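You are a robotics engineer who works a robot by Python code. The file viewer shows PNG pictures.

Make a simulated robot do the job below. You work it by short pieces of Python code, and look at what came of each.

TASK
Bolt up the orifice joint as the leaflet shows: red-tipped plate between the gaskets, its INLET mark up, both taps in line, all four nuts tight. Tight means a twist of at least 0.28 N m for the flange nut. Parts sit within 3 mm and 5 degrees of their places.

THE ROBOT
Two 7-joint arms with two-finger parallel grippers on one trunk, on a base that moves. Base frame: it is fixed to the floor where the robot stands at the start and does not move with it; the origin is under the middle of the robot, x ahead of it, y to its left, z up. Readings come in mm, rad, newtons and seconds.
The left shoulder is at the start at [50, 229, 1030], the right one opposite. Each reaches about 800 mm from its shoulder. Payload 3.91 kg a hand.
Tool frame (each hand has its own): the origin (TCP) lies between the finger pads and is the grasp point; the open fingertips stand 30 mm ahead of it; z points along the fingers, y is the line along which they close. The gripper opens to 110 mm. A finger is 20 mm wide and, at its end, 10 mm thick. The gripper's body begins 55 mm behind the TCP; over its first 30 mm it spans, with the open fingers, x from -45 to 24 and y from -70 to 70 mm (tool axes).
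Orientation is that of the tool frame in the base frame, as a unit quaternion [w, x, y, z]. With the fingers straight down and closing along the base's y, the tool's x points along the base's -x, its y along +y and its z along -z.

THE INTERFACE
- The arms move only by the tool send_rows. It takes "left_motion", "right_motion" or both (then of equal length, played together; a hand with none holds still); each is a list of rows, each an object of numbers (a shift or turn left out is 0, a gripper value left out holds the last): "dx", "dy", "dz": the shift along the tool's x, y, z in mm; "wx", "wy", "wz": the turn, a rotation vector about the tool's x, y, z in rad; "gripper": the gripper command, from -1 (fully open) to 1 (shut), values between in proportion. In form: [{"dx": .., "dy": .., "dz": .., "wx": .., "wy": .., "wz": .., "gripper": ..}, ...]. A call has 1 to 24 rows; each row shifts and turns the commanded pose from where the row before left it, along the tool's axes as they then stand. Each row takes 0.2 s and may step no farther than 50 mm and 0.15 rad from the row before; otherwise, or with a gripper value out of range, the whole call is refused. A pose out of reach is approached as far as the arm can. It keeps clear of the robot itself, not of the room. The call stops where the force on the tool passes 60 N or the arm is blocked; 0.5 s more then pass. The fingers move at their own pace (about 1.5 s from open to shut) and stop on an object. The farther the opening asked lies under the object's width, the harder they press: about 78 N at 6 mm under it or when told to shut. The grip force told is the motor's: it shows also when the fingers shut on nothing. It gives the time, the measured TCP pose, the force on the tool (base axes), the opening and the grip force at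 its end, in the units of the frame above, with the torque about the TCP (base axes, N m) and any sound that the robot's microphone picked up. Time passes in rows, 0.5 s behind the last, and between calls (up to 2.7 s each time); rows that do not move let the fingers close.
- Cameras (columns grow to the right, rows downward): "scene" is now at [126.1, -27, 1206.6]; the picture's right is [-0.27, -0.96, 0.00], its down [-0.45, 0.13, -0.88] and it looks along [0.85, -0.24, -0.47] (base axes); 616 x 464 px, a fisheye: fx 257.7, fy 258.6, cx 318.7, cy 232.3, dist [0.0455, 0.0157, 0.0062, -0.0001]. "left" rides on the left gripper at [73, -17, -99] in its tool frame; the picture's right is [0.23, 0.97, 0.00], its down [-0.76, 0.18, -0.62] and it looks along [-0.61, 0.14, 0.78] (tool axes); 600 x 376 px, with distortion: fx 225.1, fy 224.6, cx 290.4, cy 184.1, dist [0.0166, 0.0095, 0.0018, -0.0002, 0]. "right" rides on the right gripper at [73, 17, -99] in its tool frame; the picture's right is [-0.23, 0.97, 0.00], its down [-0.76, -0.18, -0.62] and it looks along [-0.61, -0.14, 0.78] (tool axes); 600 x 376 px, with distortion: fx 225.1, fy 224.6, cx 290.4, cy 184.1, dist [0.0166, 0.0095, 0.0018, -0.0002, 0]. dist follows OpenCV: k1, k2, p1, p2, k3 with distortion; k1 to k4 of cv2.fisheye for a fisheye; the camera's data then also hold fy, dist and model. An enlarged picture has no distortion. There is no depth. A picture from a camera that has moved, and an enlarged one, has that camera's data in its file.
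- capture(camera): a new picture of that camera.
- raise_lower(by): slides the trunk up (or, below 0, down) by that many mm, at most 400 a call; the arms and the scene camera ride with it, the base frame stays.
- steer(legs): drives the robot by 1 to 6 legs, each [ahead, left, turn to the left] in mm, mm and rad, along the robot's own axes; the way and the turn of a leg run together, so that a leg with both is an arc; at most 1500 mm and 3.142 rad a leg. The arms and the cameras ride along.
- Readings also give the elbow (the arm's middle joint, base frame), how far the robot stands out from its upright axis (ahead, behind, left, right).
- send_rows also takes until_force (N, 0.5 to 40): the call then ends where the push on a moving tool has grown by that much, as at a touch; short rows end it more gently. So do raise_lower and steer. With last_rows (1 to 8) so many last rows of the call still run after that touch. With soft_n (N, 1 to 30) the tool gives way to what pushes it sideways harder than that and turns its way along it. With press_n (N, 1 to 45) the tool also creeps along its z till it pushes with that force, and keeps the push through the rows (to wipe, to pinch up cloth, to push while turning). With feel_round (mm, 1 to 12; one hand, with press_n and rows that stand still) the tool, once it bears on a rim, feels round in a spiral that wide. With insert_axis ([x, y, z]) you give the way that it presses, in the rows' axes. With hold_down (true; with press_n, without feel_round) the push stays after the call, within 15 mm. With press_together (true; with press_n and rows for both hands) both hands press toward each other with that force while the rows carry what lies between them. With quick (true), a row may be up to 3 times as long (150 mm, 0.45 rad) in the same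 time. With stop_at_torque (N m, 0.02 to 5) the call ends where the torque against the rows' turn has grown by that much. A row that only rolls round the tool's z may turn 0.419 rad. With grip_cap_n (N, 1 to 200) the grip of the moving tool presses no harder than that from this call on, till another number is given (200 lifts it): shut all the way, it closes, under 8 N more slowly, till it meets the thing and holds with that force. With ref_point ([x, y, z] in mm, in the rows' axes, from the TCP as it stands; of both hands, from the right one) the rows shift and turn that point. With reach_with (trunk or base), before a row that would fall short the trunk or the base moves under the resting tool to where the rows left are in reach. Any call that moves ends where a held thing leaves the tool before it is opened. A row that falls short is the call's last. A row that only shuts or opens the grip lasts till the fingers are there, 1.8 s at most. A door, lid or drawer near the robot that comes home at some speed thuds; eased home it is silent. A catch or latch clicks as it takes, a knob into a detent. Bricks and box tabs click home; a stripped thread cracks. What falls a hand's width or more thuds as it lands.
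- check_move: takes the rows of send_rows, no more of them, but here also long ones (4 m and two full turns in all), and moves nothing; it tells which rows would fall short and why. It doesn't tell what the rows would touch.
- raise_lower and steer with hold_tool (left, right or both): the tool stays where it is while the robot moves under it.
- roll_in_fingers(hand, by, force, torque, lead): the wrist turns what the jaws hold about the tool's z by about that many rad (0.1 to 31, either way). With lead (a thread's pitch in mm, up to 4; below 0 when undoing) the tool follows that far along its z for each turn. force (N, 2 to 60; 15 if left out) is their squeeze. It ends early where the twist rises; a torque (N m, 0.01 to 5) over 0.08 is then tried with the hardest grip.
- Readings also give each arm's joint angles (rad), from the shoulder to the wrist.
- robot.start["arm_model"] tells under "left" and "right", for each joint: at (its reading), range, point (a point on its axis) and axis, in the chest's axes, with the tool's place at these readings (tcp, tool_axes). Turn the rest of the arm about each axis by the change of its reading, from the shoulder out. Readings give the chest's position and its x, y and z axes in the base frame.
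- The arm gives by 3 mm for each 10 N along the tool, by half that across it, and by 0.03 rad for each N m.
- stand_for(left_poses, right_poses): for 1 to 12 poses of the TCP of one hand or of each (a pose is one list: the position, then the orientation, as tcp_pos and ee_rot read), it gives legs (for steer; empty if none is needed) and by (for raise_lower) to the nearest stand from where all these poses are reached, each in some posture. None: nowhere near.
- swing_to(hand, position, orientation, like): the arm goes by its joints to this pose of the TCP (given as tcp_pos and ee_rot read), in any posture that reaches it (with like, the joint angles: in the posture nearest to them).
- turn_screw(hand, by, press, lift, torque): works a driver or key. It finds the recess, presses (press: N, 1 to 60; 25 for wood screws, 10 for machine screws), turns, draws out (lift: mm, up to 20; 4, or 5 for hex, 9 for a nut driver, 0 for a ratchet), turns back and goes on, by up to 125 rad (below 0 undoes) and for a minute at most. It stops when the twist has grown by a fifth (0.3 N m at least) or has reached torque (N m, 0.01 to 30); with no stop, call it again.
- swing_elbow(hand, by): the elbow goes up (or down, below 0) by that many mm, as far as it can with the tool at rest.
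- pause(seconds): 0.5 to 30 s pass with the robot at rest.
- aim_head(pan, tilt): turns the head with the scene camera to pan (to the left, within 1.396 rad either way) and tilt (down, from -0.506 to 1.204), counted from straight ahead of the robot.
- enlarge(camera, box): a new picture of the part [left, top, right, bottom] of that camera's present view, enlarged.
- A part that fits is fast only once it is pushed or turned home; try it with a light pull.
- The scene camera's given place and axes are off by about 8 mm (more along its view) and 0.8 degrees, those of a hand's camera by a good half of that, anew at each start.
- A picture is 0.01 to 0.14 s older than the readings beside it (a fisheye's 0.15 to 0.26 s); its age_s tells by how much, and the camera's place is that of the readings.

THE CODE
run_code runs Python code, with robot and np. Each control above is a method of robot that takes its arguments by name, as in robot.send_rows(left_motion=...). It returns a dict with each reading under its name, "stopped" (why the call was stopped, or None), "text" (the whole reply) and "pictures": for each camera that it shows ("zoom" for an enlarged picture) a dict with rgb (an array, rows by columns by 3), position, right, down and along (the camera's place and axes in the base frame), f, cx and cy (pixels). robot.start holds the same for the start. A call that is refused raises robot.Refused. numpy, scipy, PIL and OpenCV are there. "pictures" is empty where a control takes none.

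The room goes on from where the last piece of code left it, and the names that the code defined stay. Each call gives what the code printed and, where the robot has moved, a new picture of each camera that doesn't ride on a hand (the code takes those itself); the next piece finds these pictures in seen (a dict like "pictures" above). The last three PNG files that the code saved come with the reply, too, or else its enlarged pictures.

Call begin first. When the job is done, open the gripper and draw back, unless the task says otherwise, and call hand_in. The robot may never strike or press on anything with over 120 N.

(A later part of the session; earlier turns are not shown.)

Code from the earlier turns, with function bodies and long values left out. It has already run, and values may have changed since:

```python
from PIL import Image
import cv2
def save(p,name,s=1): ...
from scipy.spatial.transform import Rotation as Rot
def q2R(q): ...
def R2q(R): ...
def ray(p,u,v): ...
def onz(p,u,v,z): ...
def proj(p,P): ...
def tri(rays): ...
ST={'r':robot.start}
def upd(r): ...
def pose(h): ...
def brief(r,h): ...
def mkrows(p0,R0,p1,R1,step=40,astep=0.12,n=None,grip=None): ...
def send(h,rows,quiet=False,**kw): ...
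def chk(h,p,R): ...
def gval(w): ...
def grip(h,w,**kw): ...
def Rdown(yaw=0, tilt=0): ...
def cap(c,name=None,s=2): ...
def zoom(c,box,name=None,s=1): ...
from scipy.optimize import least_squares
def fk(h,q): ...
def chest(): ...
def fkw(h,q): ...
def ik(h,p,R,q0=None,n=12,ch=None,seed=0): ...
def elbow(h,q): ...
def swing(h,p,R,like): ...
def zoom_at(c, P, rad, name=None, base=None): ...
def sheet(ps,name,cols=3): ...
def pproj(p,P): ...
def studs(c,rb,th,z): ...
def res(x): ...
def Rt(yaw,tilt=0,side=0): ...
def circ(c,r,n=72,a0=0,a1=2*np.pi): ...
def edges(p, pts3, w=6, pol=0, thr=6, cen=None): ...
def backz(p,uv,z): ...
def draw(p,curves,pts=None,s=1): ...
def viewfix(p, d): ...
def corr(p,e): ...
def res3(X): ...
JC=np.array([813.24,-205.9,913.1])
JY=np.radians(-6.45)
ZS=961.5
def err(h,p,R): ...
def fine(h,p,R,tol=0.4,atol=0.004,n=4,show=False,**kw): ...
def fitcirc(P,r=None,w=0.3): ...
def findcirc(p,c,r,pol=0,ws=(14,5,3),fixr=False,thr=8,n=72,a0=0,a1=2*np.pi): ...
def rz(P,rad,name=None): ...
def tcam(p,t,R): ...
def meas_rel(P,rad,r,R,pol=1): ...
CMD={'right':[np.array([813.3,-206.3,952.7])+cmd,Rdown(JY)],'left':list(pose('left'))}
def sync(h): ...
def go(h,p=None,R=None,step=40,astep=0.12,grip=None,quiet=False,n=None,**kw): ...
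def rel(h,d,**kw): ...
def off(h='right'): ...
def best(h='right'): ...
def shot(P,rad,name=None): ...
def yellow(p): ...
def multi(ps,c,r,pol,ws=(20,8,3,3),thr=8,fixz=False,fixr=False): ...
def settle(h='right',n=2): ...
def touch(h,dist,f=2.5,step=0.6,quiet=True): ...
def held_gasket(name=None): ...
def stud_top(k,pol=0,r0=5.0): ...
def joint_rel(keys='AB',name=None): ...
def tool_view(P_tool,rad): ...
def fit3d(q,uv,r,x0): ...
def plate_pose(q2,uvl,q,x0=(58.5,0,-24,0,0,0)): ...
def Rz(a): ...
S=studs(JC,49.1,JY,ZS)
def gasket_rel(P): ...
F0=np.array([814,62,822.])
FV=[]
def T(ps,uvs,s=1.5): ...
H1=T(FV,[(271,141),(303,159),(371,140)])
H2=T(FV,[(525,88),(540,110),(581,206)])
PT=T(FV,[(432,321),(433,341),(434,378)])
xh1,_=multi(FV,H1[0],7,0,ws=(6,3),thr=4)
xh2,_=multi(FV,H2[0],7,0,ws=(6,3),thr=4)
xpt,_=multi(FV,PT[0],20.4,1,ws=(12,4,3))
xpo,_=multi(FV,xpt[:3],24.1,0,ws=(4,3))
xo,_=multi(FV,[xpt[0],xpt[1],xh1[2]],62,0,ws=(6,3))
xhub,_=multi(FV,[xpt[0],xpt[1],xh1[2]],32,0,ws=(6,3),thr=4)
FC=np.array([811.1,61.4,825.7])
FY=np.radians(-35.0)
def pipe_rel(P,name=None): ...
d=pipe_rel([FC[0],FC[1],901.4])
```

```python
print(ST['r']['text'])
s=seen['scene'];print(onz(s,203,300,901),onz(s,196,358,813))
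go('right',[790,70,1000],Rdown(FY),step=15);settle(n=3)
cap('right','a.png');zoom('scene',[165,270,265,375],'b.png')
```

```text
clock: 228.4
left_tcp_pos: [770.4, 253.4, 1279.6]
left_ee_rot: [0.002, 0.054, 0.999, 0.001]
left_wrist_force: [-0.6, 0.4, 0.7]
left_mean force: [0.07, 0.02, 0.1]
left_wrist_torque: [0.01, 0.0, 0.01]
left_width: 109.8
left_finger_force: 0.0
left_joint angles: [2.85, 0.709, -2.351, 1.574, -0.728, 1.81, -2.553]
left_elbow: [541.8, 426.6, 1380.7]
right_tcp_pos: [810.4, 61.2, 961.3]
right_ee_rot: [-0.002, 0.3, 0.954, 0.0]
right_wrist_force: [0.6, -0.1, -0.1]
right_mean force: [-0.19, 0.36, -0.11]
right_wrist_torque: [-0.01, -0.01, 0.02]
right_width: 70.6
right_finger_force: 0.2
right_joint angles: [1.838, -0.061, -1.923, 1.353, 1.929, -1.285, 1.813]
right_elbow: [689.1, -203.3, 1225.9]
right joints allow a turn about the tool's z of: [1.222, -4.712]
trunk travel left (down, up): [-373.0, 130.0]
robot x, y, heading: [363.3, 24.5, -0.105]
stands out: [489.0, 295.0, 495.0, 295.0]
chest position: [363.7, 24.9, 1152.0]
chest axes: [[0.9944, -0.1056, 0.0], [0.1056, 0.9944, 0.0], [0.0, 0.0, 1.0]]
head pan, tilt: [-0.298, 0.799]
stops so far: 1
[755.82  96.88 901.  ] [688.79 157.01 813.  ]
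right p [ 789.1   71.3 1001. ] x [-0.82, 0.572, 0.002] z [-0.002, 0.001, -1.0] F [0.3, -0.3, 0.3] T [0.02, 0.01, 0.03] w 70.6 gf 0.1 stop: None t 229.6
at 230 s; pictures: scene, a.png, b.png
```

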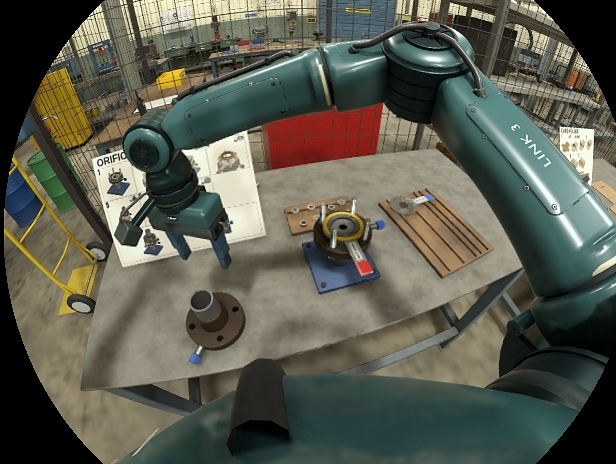

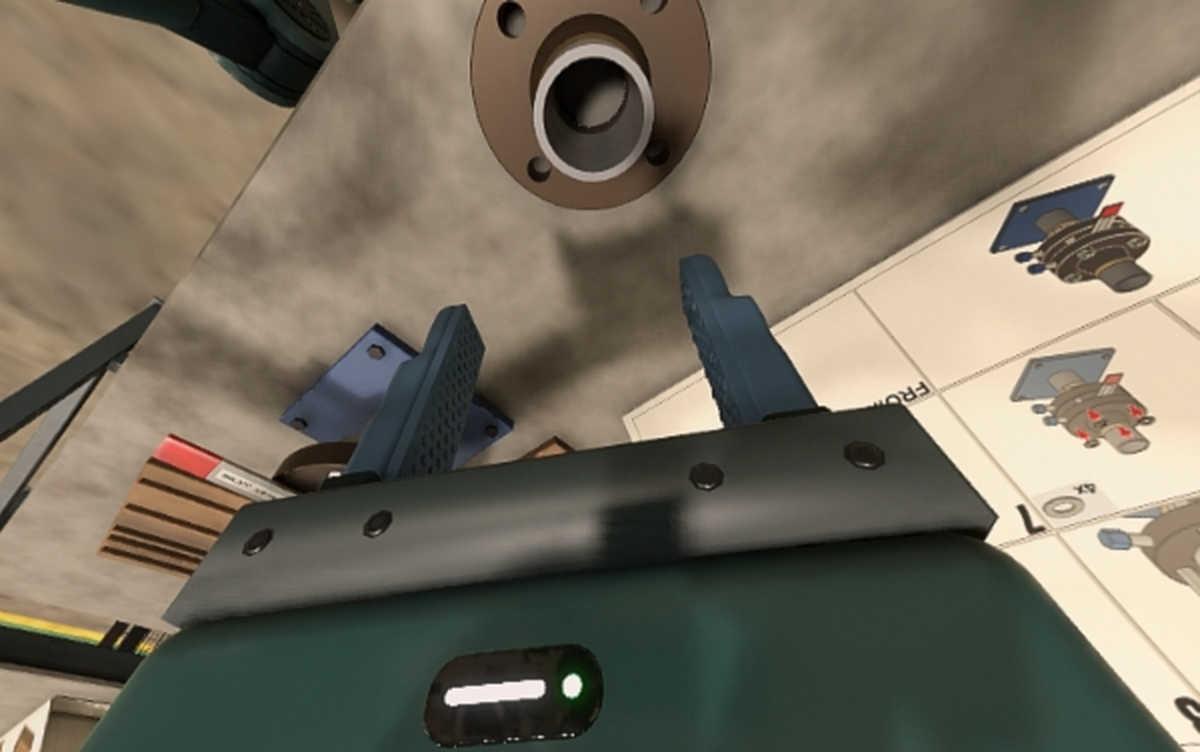

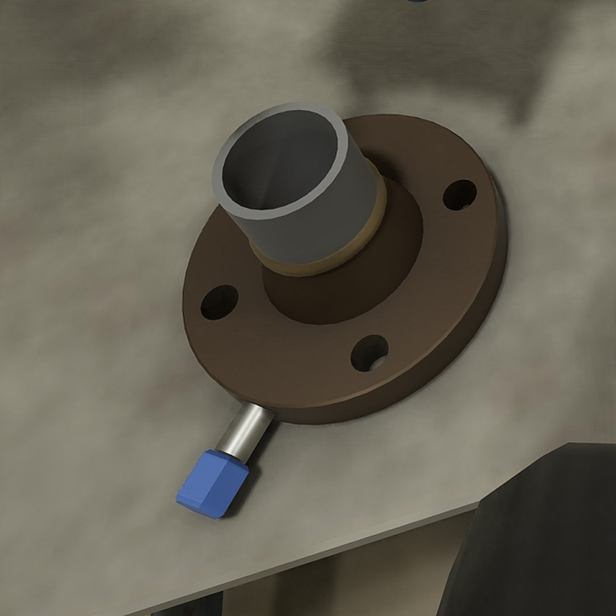

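```python
go('right',[758,97,975],Rdown(FY),step=15,quiet=True);settle(n=3);off()
p=shot([756,97,850],85);save(p,'a.png',1.5)
c,r,m,uv=findcirc(p,[756,97,901.4],20.35,+1,ws=(25,12,5,3));print(c,r,m)
co,ro,m,uv=findcirc(p,[c[0],c[1],824.5],63.4,0,ws=(6,3));print(co,ro,m)
def holes_yaw(p,c,yaw,z,ks=(45,-45)):
    hs=[]
    for a in ks:
        a=yaw+np.pi+np.radians(a);h0=np.array([c[0]+49.1*np.cos(a),c[1]+49.1*np.sin(a),z])
        h,r,m,uv=findcirc(p,h0,7.13,0,ws=(10,4,3),thr=4,n=48);hs.append(h);print('hole',h,round(r,2),round(m,2))
    d=hs[1]-hs[0];return hs,np.arctan2(d[1],d[0])-np.pi/2
hs,FY=holes_yaw(p,c,FY,825.9);print(np.degrees(FY))
FC=np.r_[c[:2],825.9]
Image.fromarray(draw(p,[circ(h,7.13,32) for h in hs]+[circ(c,20.35),circ(co,ro)],s=2)).save('a.png')
```

```text
cmd-read [ 2.5  1.9 -0.9] [-1. -4. -2.]
[747.97  97.65 901.4 ] 18.799390102295437 0.1733922457322059
[749.15 100.25 824.5 ] 63.06069819682411 0.14224120734138523
hole [786.03 116.59 825.9 ] 87.14 0.2
Traceback (most recent call last):
  File "code58", line 12, in <module>
    hs,FY=holes_yaw(p,c,FY,825.9);print(np.degrees(FY))
          ~~~~~~~~~^^^^^^^^^^^^^^
  File "code58", line 10, in holes_yaw
    h,r,m,uv=findcirc(p,h0,7.13,0,ws=(10,4,3),thr=4,n=48);hs.append(h);print('hole',h,round(r,2),round(m,2))
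             ~~~~~~~~^^^^^^^^^^^^^^^^^^^^^^^^^^^^^^^^^^^^
  File "code25", line 10, in findcirc
    cc,rr,m=fitcirc(P,r if fixr else None);c[:2]=cc;r=rr
            ~~~~~~~^^^^^^^^^^^^^^^^^^^^^^^
  File "code25", line 4, in fitcirc
    c=P[:,:2].mean(0);o=least_squares(f,np.r_[c,np.mean(np.linalg.norm(P[:,:2]-c,axis=1))],loss='cauchy',f_scale=w)
                        ~~~~~~~~~~~~~^^^^^^^^^^^^^^^^^^^^^^^^^^^^^^^^^^^^^^^^^^^^^^^^^^^^^^^^^^^^^^^^^^^^^^^^^^^^^^
ValueError: Initial guess is outside of provided bounds
at 232 s; pictures: scene, a.png
```

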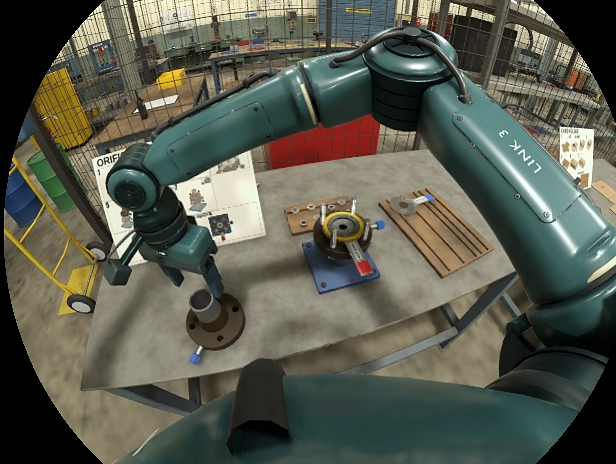

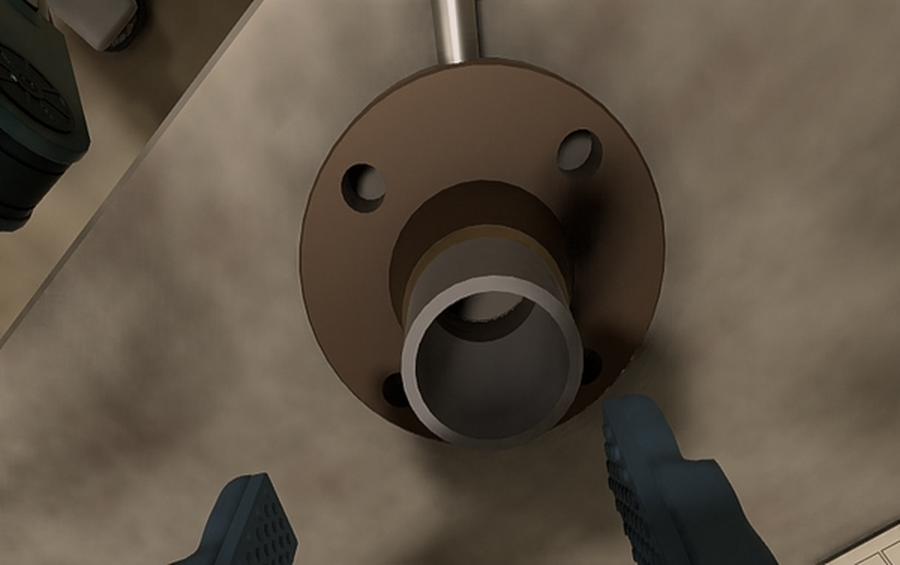

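```python
def px(u,v,s): return ((u+.5)/s-.5,(v+.5)/s-.5)
c0=backz(p,px(492,367,1.5),901.4)[0];print(c0)
c,r,m,uv=findcirc(p,c0,20.35,+1,ws=(8,4,3));print(c,r,m)
co,ro,m,uv=findcirc(p,[c[0],c[1],824.5],63.4,0,ws=(6,3));print(co,ro,m)
hs=[]
for uv in ((363,188),(579,152)):
    h,r,m,_=findcirc(p,backz(p,px(*uv,1.5),825.9)[0],7.13,0,ws=(5,3),thr=4,n=48);hs.append(h);print(h,r,m)
d=hs[1]-hs[0];FY=np.arctan2(d[1],d[0])-np.pi/2;print(np.degrees(FY),np.linalg.norm(d))
FC=np.r_[c[:2],825.9]
Image.fromarray(draw(p,[circ(h,7.13,32) for h in hs]+[circ(c,20.35),circ(co,ro)],s=2)).save('a.png')
```

```text
[762.1  109.65 901.4 ]
[762.7  108.95 901.4 ] 20.177582990420174 0.031041882046874747
[762.46 109.03 824.5 ] 62.8595435128019 0.10354097979221422
[713.97 105.11 825.9 ] 7.052772807730098 0.03469236623620109
[758.6 157.6 825.9] 7.038854449151999 0.04974163887582783
-40.375374761668944 68.90236219316037
at 232 s; pictures: a.png
```

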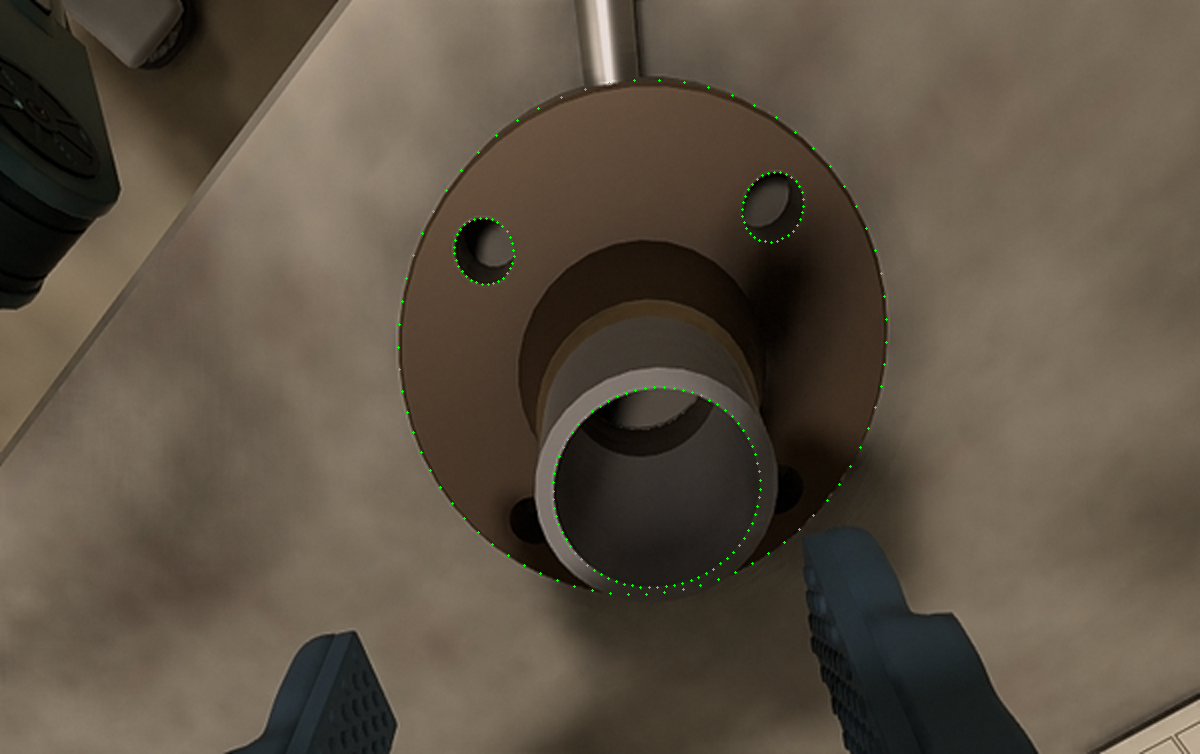

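```python
go('right',[FC[0],FC[1],950],Rdown(FY),step=8,quiet=True,until_force=5);settle(n=3);off()
PTOP=np.r_[FC[:2],900.5]
d=pipe_rel(PTOP,'a.png')
assert np.hypot(d[0],d[1])<4
rel('right',[d[0],d[1],-25],step=5,quiet=True,until_force=4);settle(n=3)
d=pipe_rel(PTOP)
assert np.hypot(d[0],d[1])<4
r=rel('right',[d[0],d[1],d[2]+2],step=4,until_force=4);settle(n=3)
d=pipe_rel(PTOP)
cap('right','a.png');zoom('scene',[160,255,270,375],'b.png')
```

```text
cmd-read [ 0.5   0.25 -0.6 ] [ 0. -4. -4.]
pipe rel [  1.52  -0.25 -50.83] 0.024338255635271366
pipe rel [  0.24   0.43 -26.14] 0.025679273988961526
right p [763.1 107.8 901.6] x [-0.765, 0.645, 0.003] z [-0.004, -0.001, -1.0] F [-0.2, 0.1, -0.1] T [0.02, 0.01, 0.0] w 70.6 gf 0.0 stop: None t 238.6
pipe rel [-2.81  3.49  7.02] 0.15746787272770746
at 239 s; pictures: scene, a.png, b.png
```

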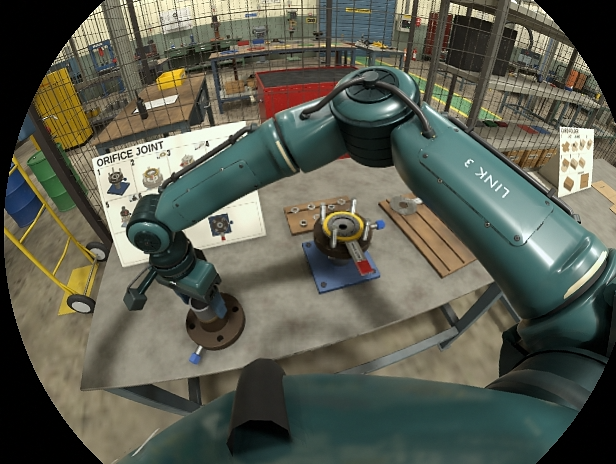

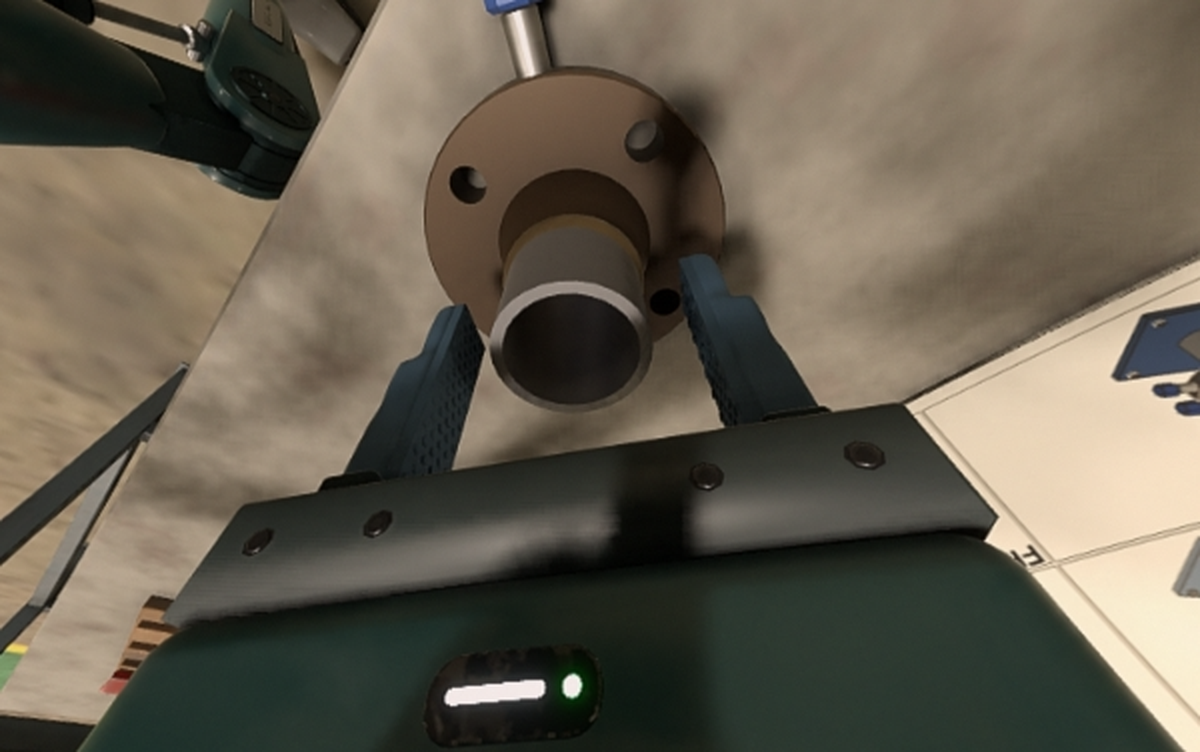

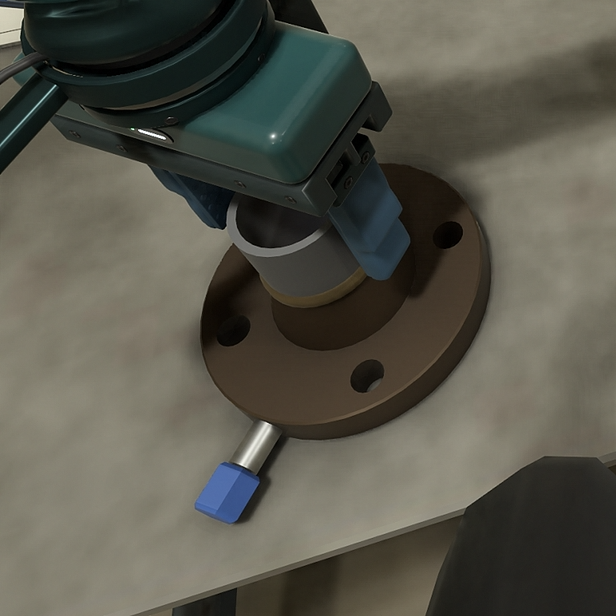

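```python
def plane_pts(q,uv,c,n):
    d=((uv[:,0]-q['cx'])/q['f'])[:,None]*q['right']+((uv[:,1]-q['cy'])/q['f'])[:,None]*q['down']+q['along']
    return q['position']+d*(((c-q['position'])@n)/(d@n))[:,None]
# model in a frame with x ahead (tool -x), tap toward -x
FM=[([-34.72,-34.72,0],7.13,None),([-34.72,34.72,0],7.13,None),([0,0,0],32.25,(100,260)),([0,0,75.5],20.35,(90,270)),([0,0,75.5],24.07,(120,240)),([0,0,-1.3],63.4,(40,125)),([0,0,-1.3],63.4,(235,320))]
def model_fit(q,model,x,ws=(10,5,3),thr=4):
    x=np.array(x,float)
    for w in ws:
        Rm=Rot.from_rotvec(x[3:]).as_matrix();Es=[]
        for c,r,arc in model:
            uv=edges(q,circ(c,r,96 if r>10 else 40)@Rm.T+x[:3],w,0,thr)
            if arc is not None and len(uv):
                P=(plane_pts(q,uv,x[:3]+Rm@np.array(c,float),Rm[:,2])-x[:3])@Rm-c;a=np.degrees(np.arctan2(P[:,1],P[:,0]))%360
                uv=uv[(a>arc[0])&(a<arc[1])]
            Es.append(uv)
        def f(x):
            Rm=Rot.from_rotvec(x[3:]).as_matrix();o=[]
            for (c,r,arc),uv in zip(model,Es):
                if len(uv)==0:continue
                C=x[:3]+Rm@np.array(c,float);o+=list(np.linalg.norm(plane_pts(q,uv,C,Rm[:,2])-C,axis=1)-r)
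            return np.array(o)
        o=least_squares(f,x,loss='cauchy',f_scale=0.15);x=o.x
    return x,float(np.median(np.abs(o.fun))),np.concatenate(Es)
def flange_tool(x0,name='a.png'):
    q=tool_view([10,0,50],72);x,m,uv=model_fit(q,FM,x0)
    Rm=Rot.from_rotvec(x[3:]).as_matrix()
    if name: Image.fromarray(draw(q,[circ(c,r,48)@Rm.T+x[:3] for c,r,a in FM],uv,2)).save(name)
    print('flange in tool',x[:3],np.degrees(x[3:]),'res',round(m,3),len(uv));return x
xf=flange_tool([0,0,-77,0,0,0])
```

```text
flange in tool [  0.31  -1.21 -77.82] [ 0.21  0.08 -0.22] res 0.039 223
at 239 s; pictures: a.png
```

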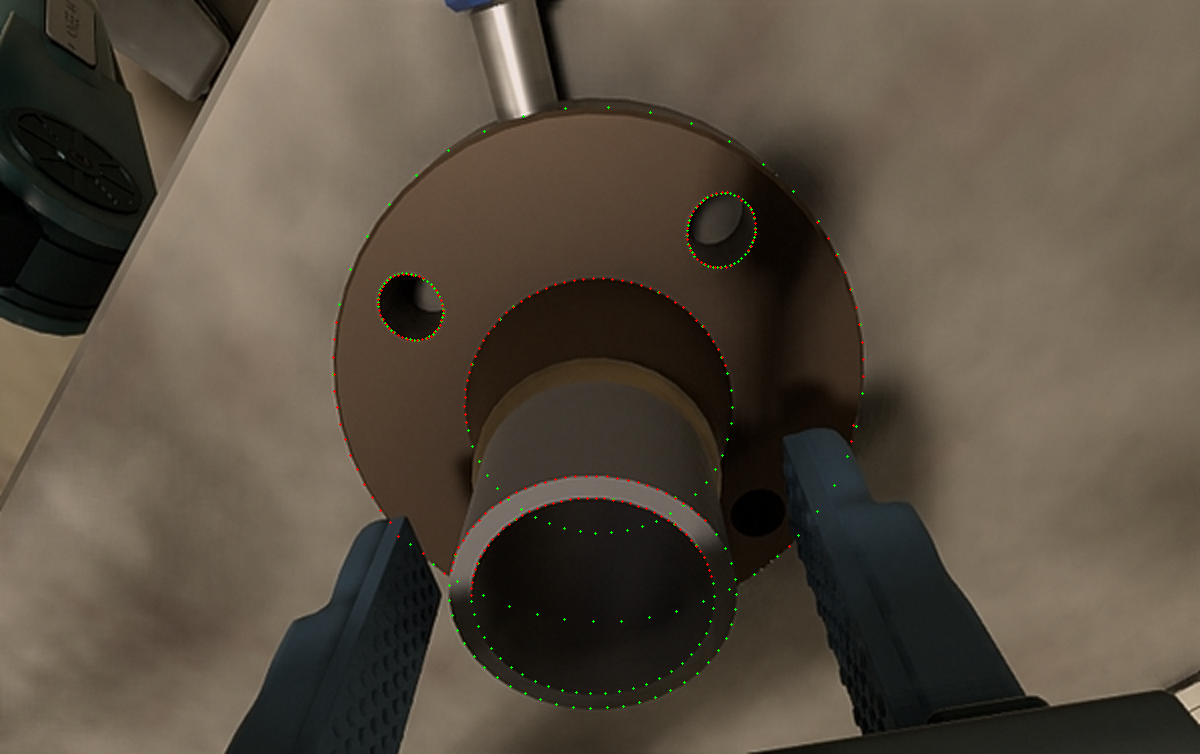

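```python
q=tool_view([10,0,50],72)
for z in (-30,-35,-40,-45):
    P=backz(q,px(597,381,2),z)[0];print(z,np.hypot(P[0]-xf[0],P[1]-xf[1]))
t,R=CMD['right'];go('right',t+R@np.diag([-1.,1,-1])@np.array([0.3,-0.6,-2.0]),quiet=True)
r=send('right',[dict(gripper=1.0)],grip_cap_n=200);settle(n=3);brief(ST['r'],'right')
rel('right',[0,0,25],step=2.5);r=settle(n=4);print(r['right_mean force'],r['right_wrist_torque']);off()
xf=flange_tool(xf+[0,0.5,2,0,0,0])
```

```text
-30 27.718634583758895
-35 25.799049857285937
-40 23.879552908587133
-45 21.96016675514591
right p [763.2 108.3 901.3] x [-0.765, 0.645, 0.004] z [-0.007, -0.002, -1.0] F [-0.7, 0.2, 0.6] T [0.06, -0.03, 0.0] w 47.9 gf 77.7 stop: None t 241.0
right p [763.2 108.3 901.3] x [-0.765, 0.645, 0.004] z [-0.007, -0.002, -1.0] F [0.3, 0.1, -0.4] T [-0.01, 0.0, 0.04] w 47.9 gf 77.4 stop: None t 241.7
right p [764.2 108.9 925.3] x [-0.765, 0.645, 0.004] z [-0.007, -0.002, -1.0] F [0.5, 0.1, -23.0] T [-0.02, -0.03, 0.0] w 47.9 gf 77.9 stop: None t 244.8
[0.19, 0.31, -21.75] [-0.02, -0.01, 0.02]
cmd-read [-0.29 -0.42 -1.84] [ 2. -5. -4.]
flange in tool [ -0.    -0.25 -76.45] [ 0.26  0.13 -0.24] res 0.042 225
at 246 s; pictures: scene, a.png
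```

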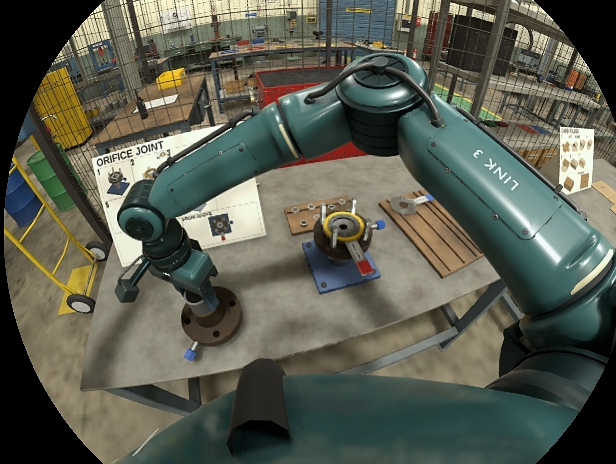

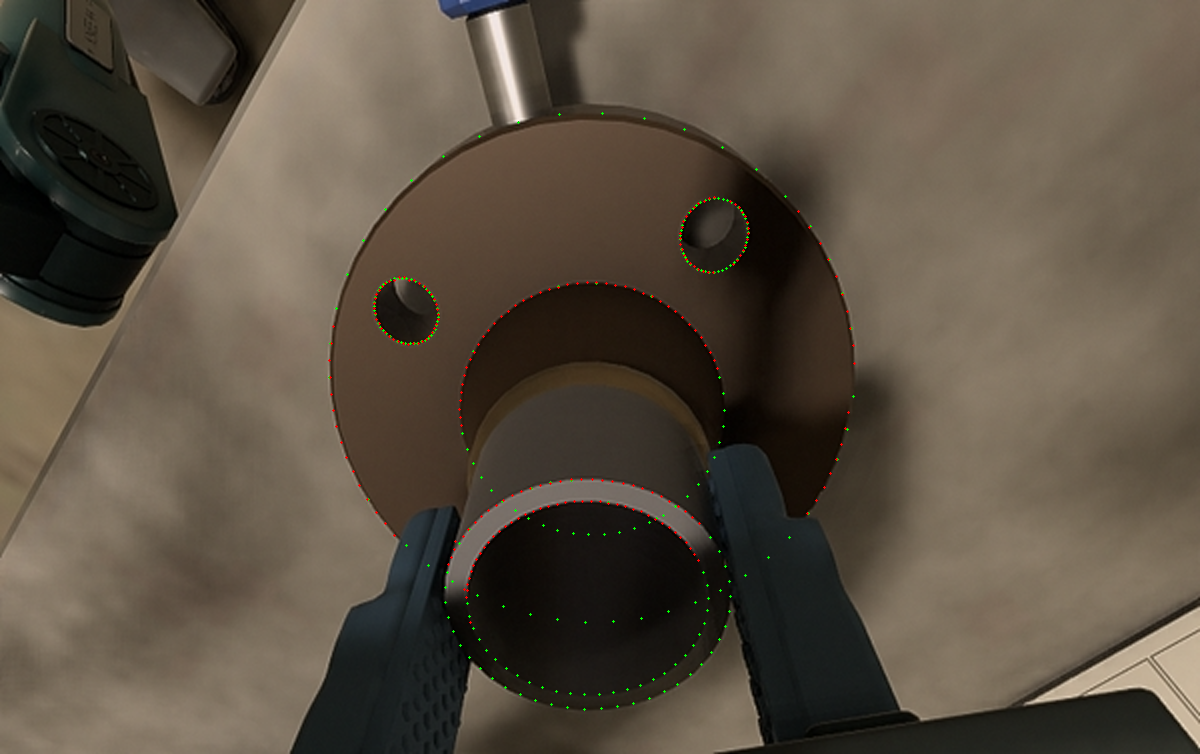

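```python
go('left',[720,400,1250],step=30)
go('right',[763,60,960],step=10,quiet=True)
go('right',[770,0,1085],step=12,quiet=True)
PY=JY+np.pi/2-xf[5]
go('right',[785,-40,1085],Rdown(PY),step=12,astep=0.07,quiet=True)
go('right',[JC[0],JC[1],1085],step=12);settle(n=4);off()
xf=flange_tool(xf)
zoom('scene',[295,160,415,290],'b.png')
```

```text
left p [ 735.8  363.4 1257.8] x [-0.994, 0.108, -0.002] z [0.002, -0.0, -1.0] F [-0.9, 0.7, 0.2] T [0.03, 0.01, 0.01] w 109.8 gf 0.0 stop: None t 247.3
['left hand out of reach, approached as far as the arm can: row 5 (row 5: joint 1, 6 at its end (1 is at the shoulder); short by 14.0 mm and 0.0 rad)']
resynced
right p [ 814.9 -206.4 1085.4] x [-0.11, -0.994, -0.004] z [-0.007, 0.005, -1.0] F [1.1, 0.7, -21.9] T [0.0, -0.02, 0.01] w 47.9 gf 78.0 stop: None t 263.8
cmd-read [-1.56  0.5  -0.2 ] [-5. -7.  2.]
flange in tool [ -0.04  -0.2  -76.46] [ 0.3   0.07 -0.11] res 0.045 177
at 265 s; pictures: scene, a.png, b.png
```

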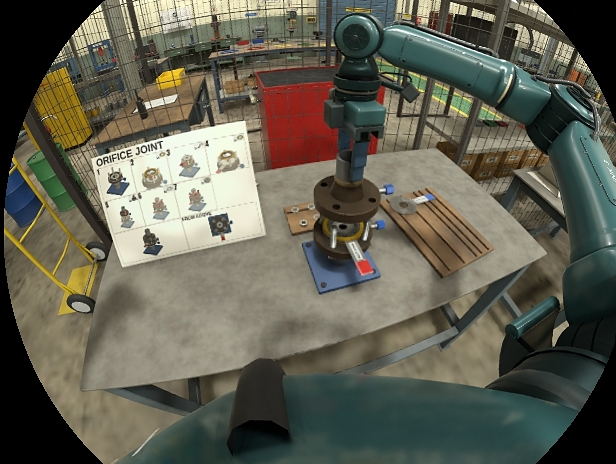

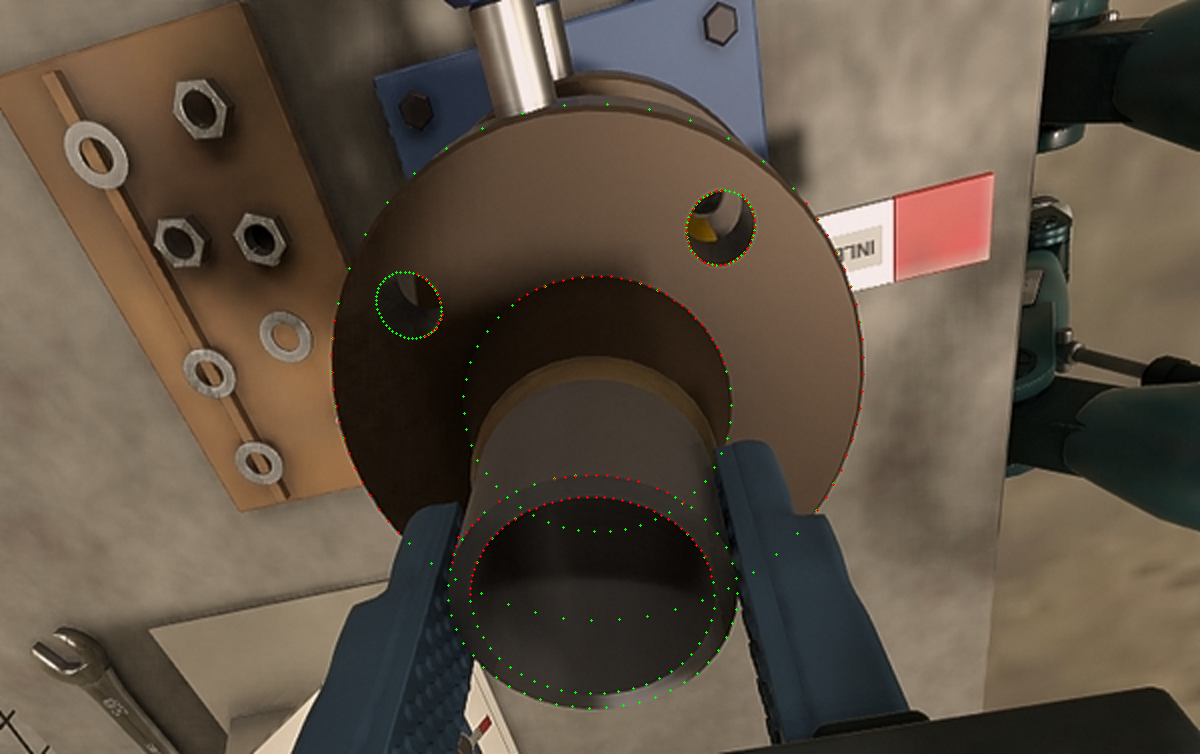

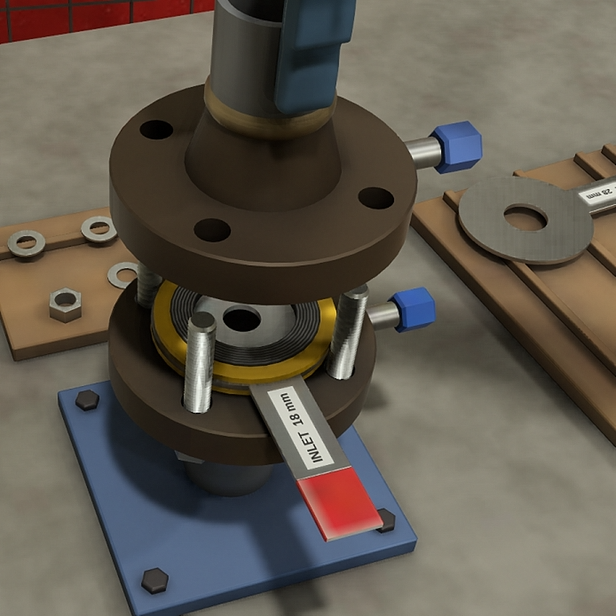

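```python
RT=Rdown(PY)
d,a=err('right',CMD['right'][0],RT)
Rc=Rot.from_rotvec(0.9*a).as_matrix()@RT
go('right',[JC[0]-0.7,JC[1]+0.2,1063],Rc,step=3,until_force=5);settle(n=4)
d,a=err('right',CMD['right'][0],RT);print(d,a*1000)
def hole_view(name='a.png'):
    t,R=best();Rl=R@np.diag([-1.,1,-1]);Rf=Rl@Rot.from_rotvec(xf[3:]).as_matrix();cf=t+Rl@xf[:3]
    S=studs(JC,49.1,JY,ZS);ims=[];ps=[]
    for k,c in (('D',[-34.72,-34.72,0]),('A',[-34.72,34.72,0])):
        h=cf+Rf@np.array(c,float);p=shot(h-[0,0,8],13);ps.append(p)
        hb=h-Rf[:,2]*20.5
        print(k,'hole bottom',hb,'stud',S[k],'diff',S[k]-hb)
        p2=dict(p);p2['rgb']=(255*(p['rgb']/255.)**0.6).astype(np.uint8)
        ims.append(draw(p2,[circ(h,7.13,32),circ(hb,7.13,32),circ(S[k],5,16)],s=1.5))
    sheet(ims,name,2);return ps
ps=hole_view()
zoom('scene',[305,185,385,265],'b.png')
```

```text
right p [ 813.7 -205.8 1065.7] x [-0.102, -0.995, -0.0] z [0.0, 0.0, -1.0] F [-0.2, -0.6, -21.3] T [0.05, 0.01, -0.05] w 47.9 gf 77.8 stop: None t 266.6
[-1.06  0.1  -3.1 ] [ 0.    0.   -6.45]
D hole bottom [ 844.1  -243.95  967.46] stud [ 843.84 -244.3   961.5 ] diff [-0.26 -0.35 -5.96]
A hole bottom [ 775.03 -236.76  967.82] stud [ 774.84 -236.5   961.5 ] diff [-0.19  0.26 -6.32]
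at 268 s; pictures: scene, a.png, b.png
```

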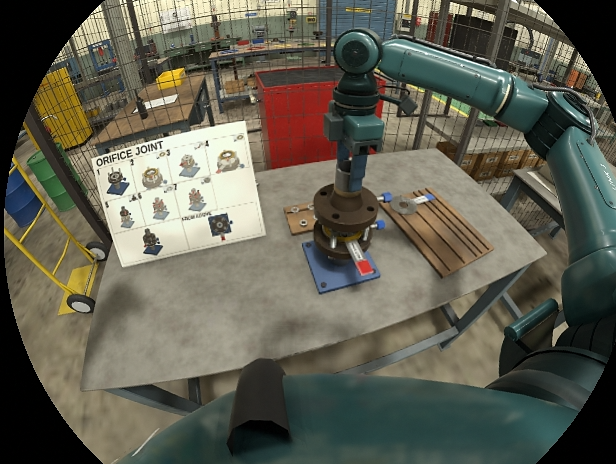

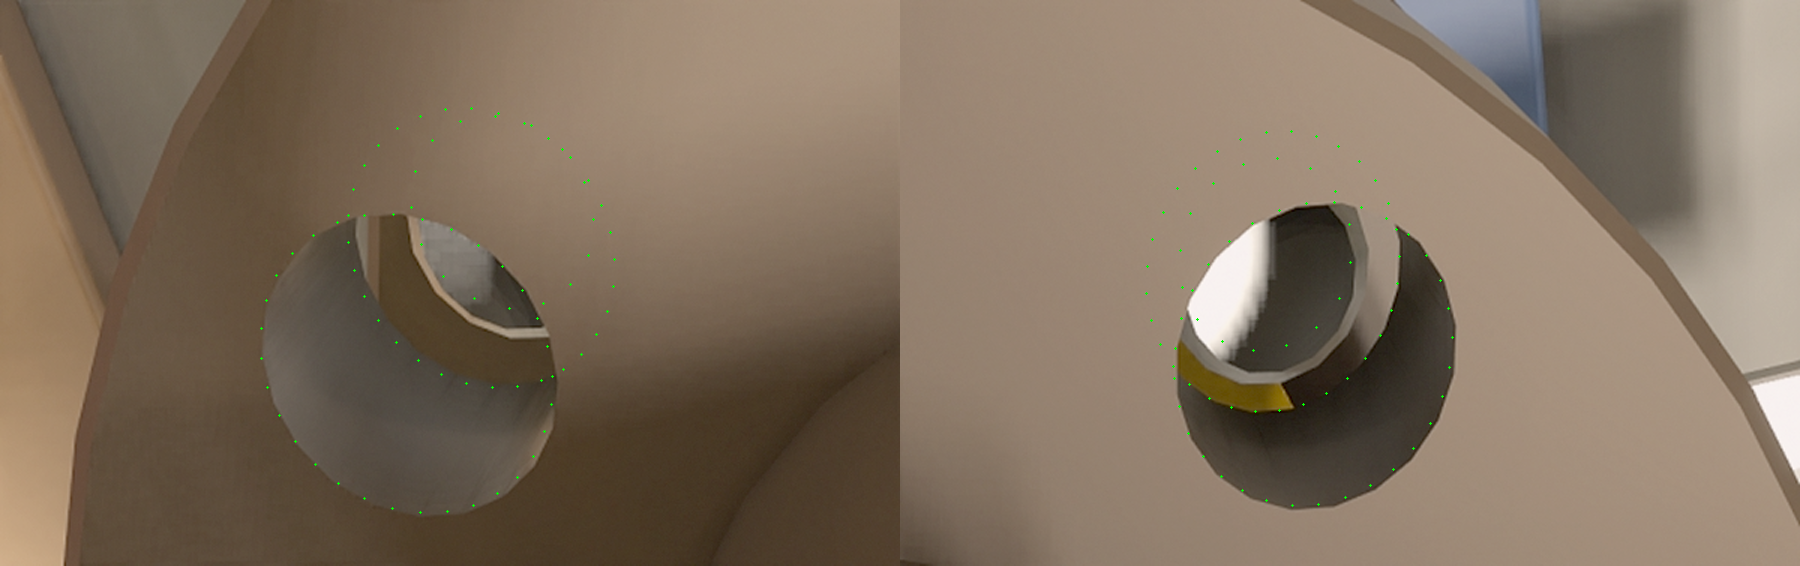

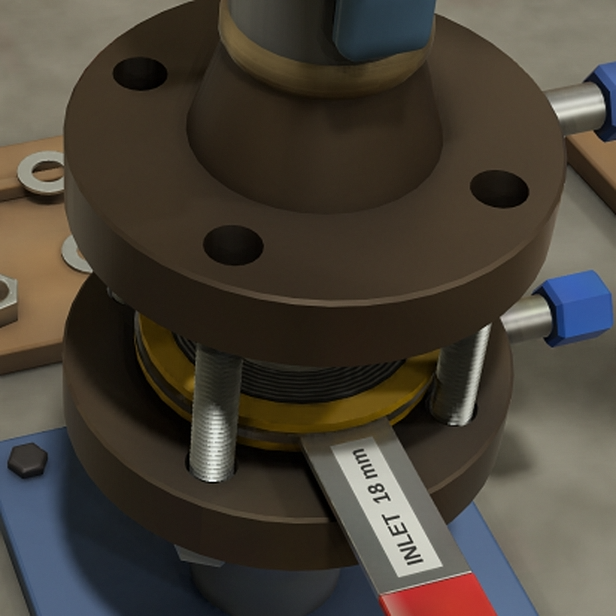

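```python
ptsD=[(419,220),(423,248),(440,283),(470,315),(510,328),(545,327)]
ptsA=[(430,208),(447,235),(455,275),(444,318),(416,355),(378,372),(338,368),(305,348),(288,312)]
t,R=best();Rl=R@np.diag([-1.,1,-1]);Rf=Rl@Rot.from_rotvec(xf[3:]).as_matrix();cf=t+Rl@xf[:3];ds=[]
for p,pts,k,c in ((ps[0],ptsD,'D',[-34.72,-34.72,0]),(ps[1],ptsA,'A',[-34.72,34.72,0])):
    P=backz(p,np.array([px(u,v,1.5) for u,v in pts]),ZS)
    o=least_squares(lambda x:np.hypot(P[:,0]-x[0],P[:,1]-x[1])-4.95,S[k][:2]);hb=cf+Rf@(np.array(c)-[0,0,20.5])
    print(k,o.x,o.fun,'stud-hole',o.x-hb[:2]);ds.append(o.x-hb[:2])
```

```text
D [ 843.98 -243.06] [ 0.03 -0.01 -0.06  0.07 -0.05  0.03] stud-hole [-0.12  0.9 ]
A [ 774.92 -235.13] [-0.01 -0.03  0.02 -0.01  0.04 -0.01 -0.08  0.06 -0.01] stud-hole [-0.11  1.63]
at 268 s; pictures: none, as the robot has not moved
```

```python
t,R=CMD['right']
go('right',t+[0.25,1.1,-2],Rz(-0.009)@R,step=1,quiet=True);settle(n=3)
ps=hole_view()
```

```text
D hole bottom [ 844.14 -243.44  964.84] stud [ 843.84 -244.3   961.5 ] diff [-0.3  -0.86 -3.34]
A hole bottom [ 775.14 -235.67  964.81] stud [ 774.84 -236.5   961.5 ] diff [-0.3  -0.83 -3.31]
at 269 s; pictures: scene, a.png
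```

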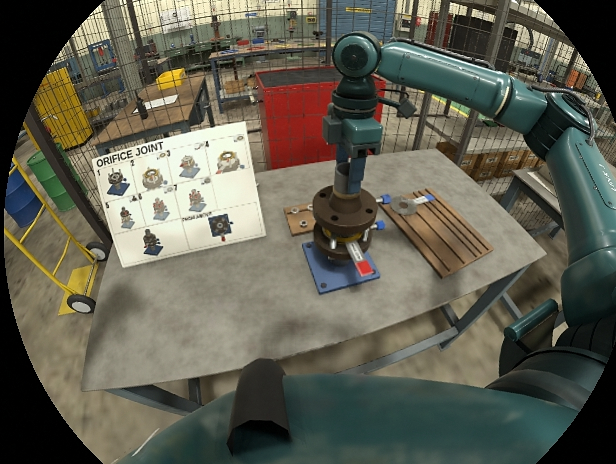

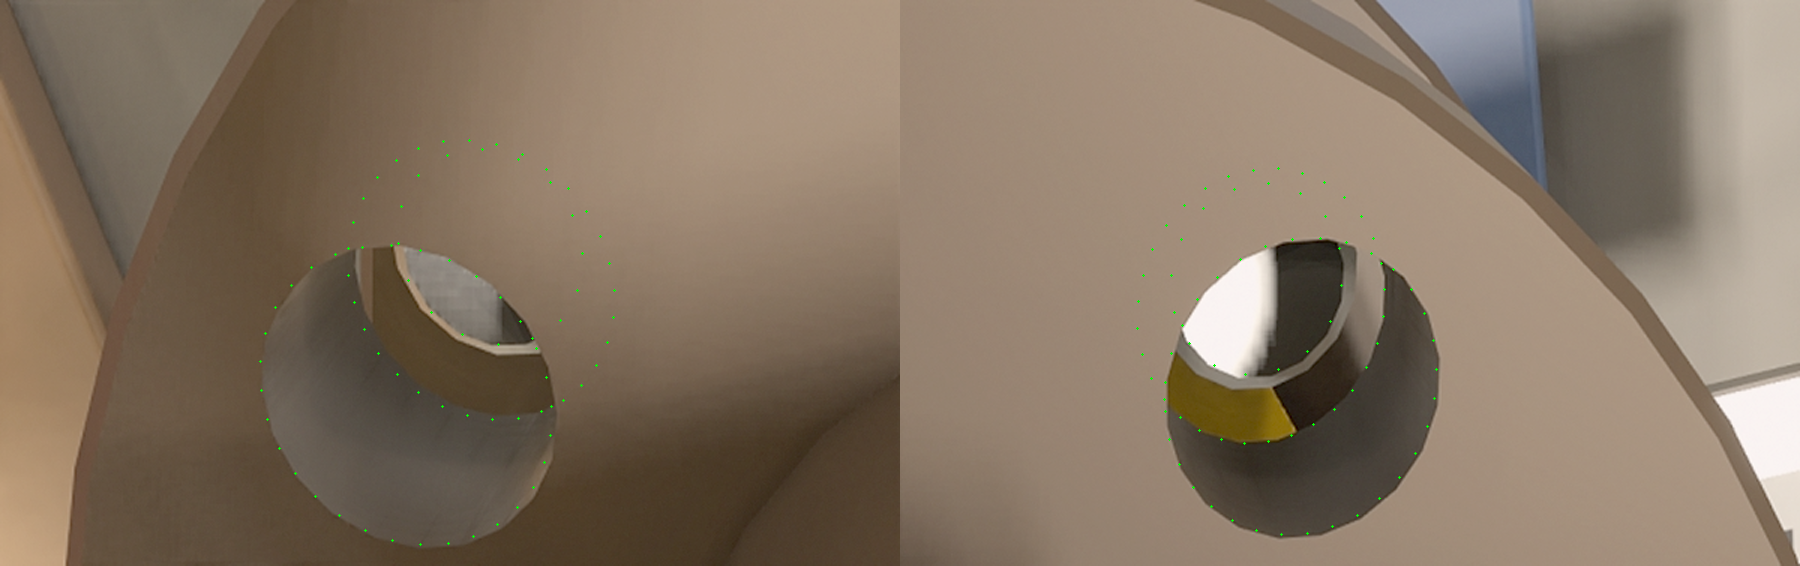

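```python
rel('right',[-0.2,-0.5,0],quiet=True);settle(n=2)
r=touch('right',12,f=4,step=0.6);brief(r,'right')
ps=hole_view()
```

```text
NO touch read [ 814.8 -205.5 1049.1] cmd [ 812.66 -205.15 1049.  ] F [0.0, -1.1, -21.3] 
right p [ 814.8 -205.5 1049.1] x [-0.11, -0.994, -0.0] z [0.006, -0.0, -1.0] F [0.0, -1.1, -21.3] T [0.05, 0.02, 0.0] w 47.9 gf 77.5 stop: None t 274.4
D hole bottom [ 844.98 -243.82  952.14] stud [ 843.84 -244.3   961.5 ] diff [-1.14 -0.48  9.36]
A hole bottom [ 775.98 -236.04  952.11] stud [ 774.84 -236.5   961.5 ] diff [-1.14 -0.46  9.39]
at 274 s; pictures: scene, a.png
```

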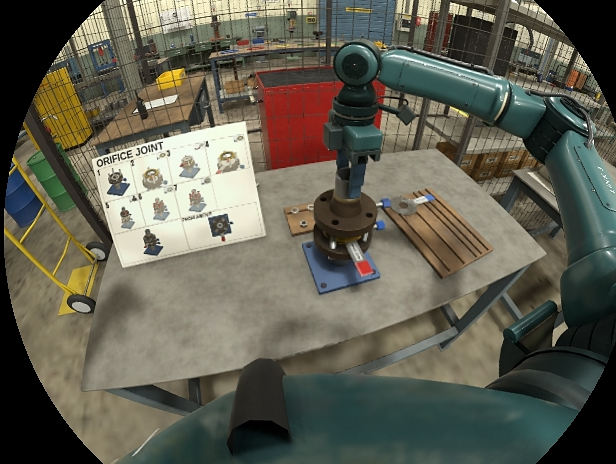

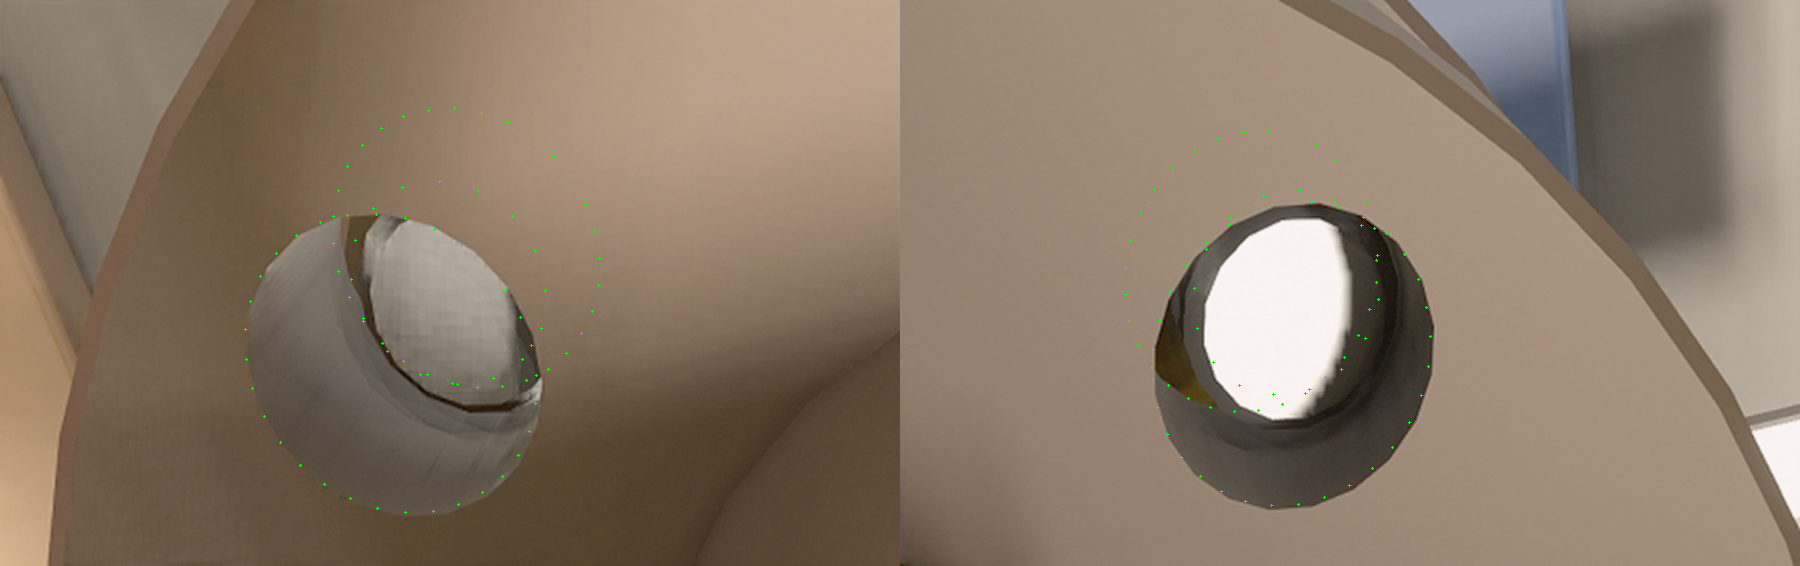

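```python
r=rel('right',[0,0,-20],step=1.5,until_force=6)
if not r['stopped']:
    r=rel('right',[0,0,-14],step=0.6,until_force=6)
r=settle(n=4);print(r['right_mean force'],r['right_wrist_torque'],pose('right')[0],CMD['right'][0])
zoom('scene',[305,195,385,275],'b.png')
```

```text
right p [ 812.6 -206.  1029.5] x [-0.11, -0.994, -0.0] z [0.006, -0.0, -1.0] F [-0.1, 1.0, -21.4] T [0.07, 0.02, 0.04] w 47.9 gf 77.8 stop: None t 277.6
right p [ 814.2 -205.6 1026. ] x [-0.11, -0.994, 0.003] z [0.003, -0.003, -1.0] F [0.2, 0.4, -19.3] T [0.03, -0.08, 0.02] w 47.9 gf 78.1 stop: stopped in row 15 (right hand): the force on the tool changed by as much as was asked; the commanded pose now lies on the row's line, as far along as the tool got t 281.1
[-0.54, -0.19, -19.59] [0.01, -0.06, -0.02] [ 814.4 -205.2 1025. ] [ 812.66 -205.15 1026.  ]
at 282 s; pictures: scene, b.png
```

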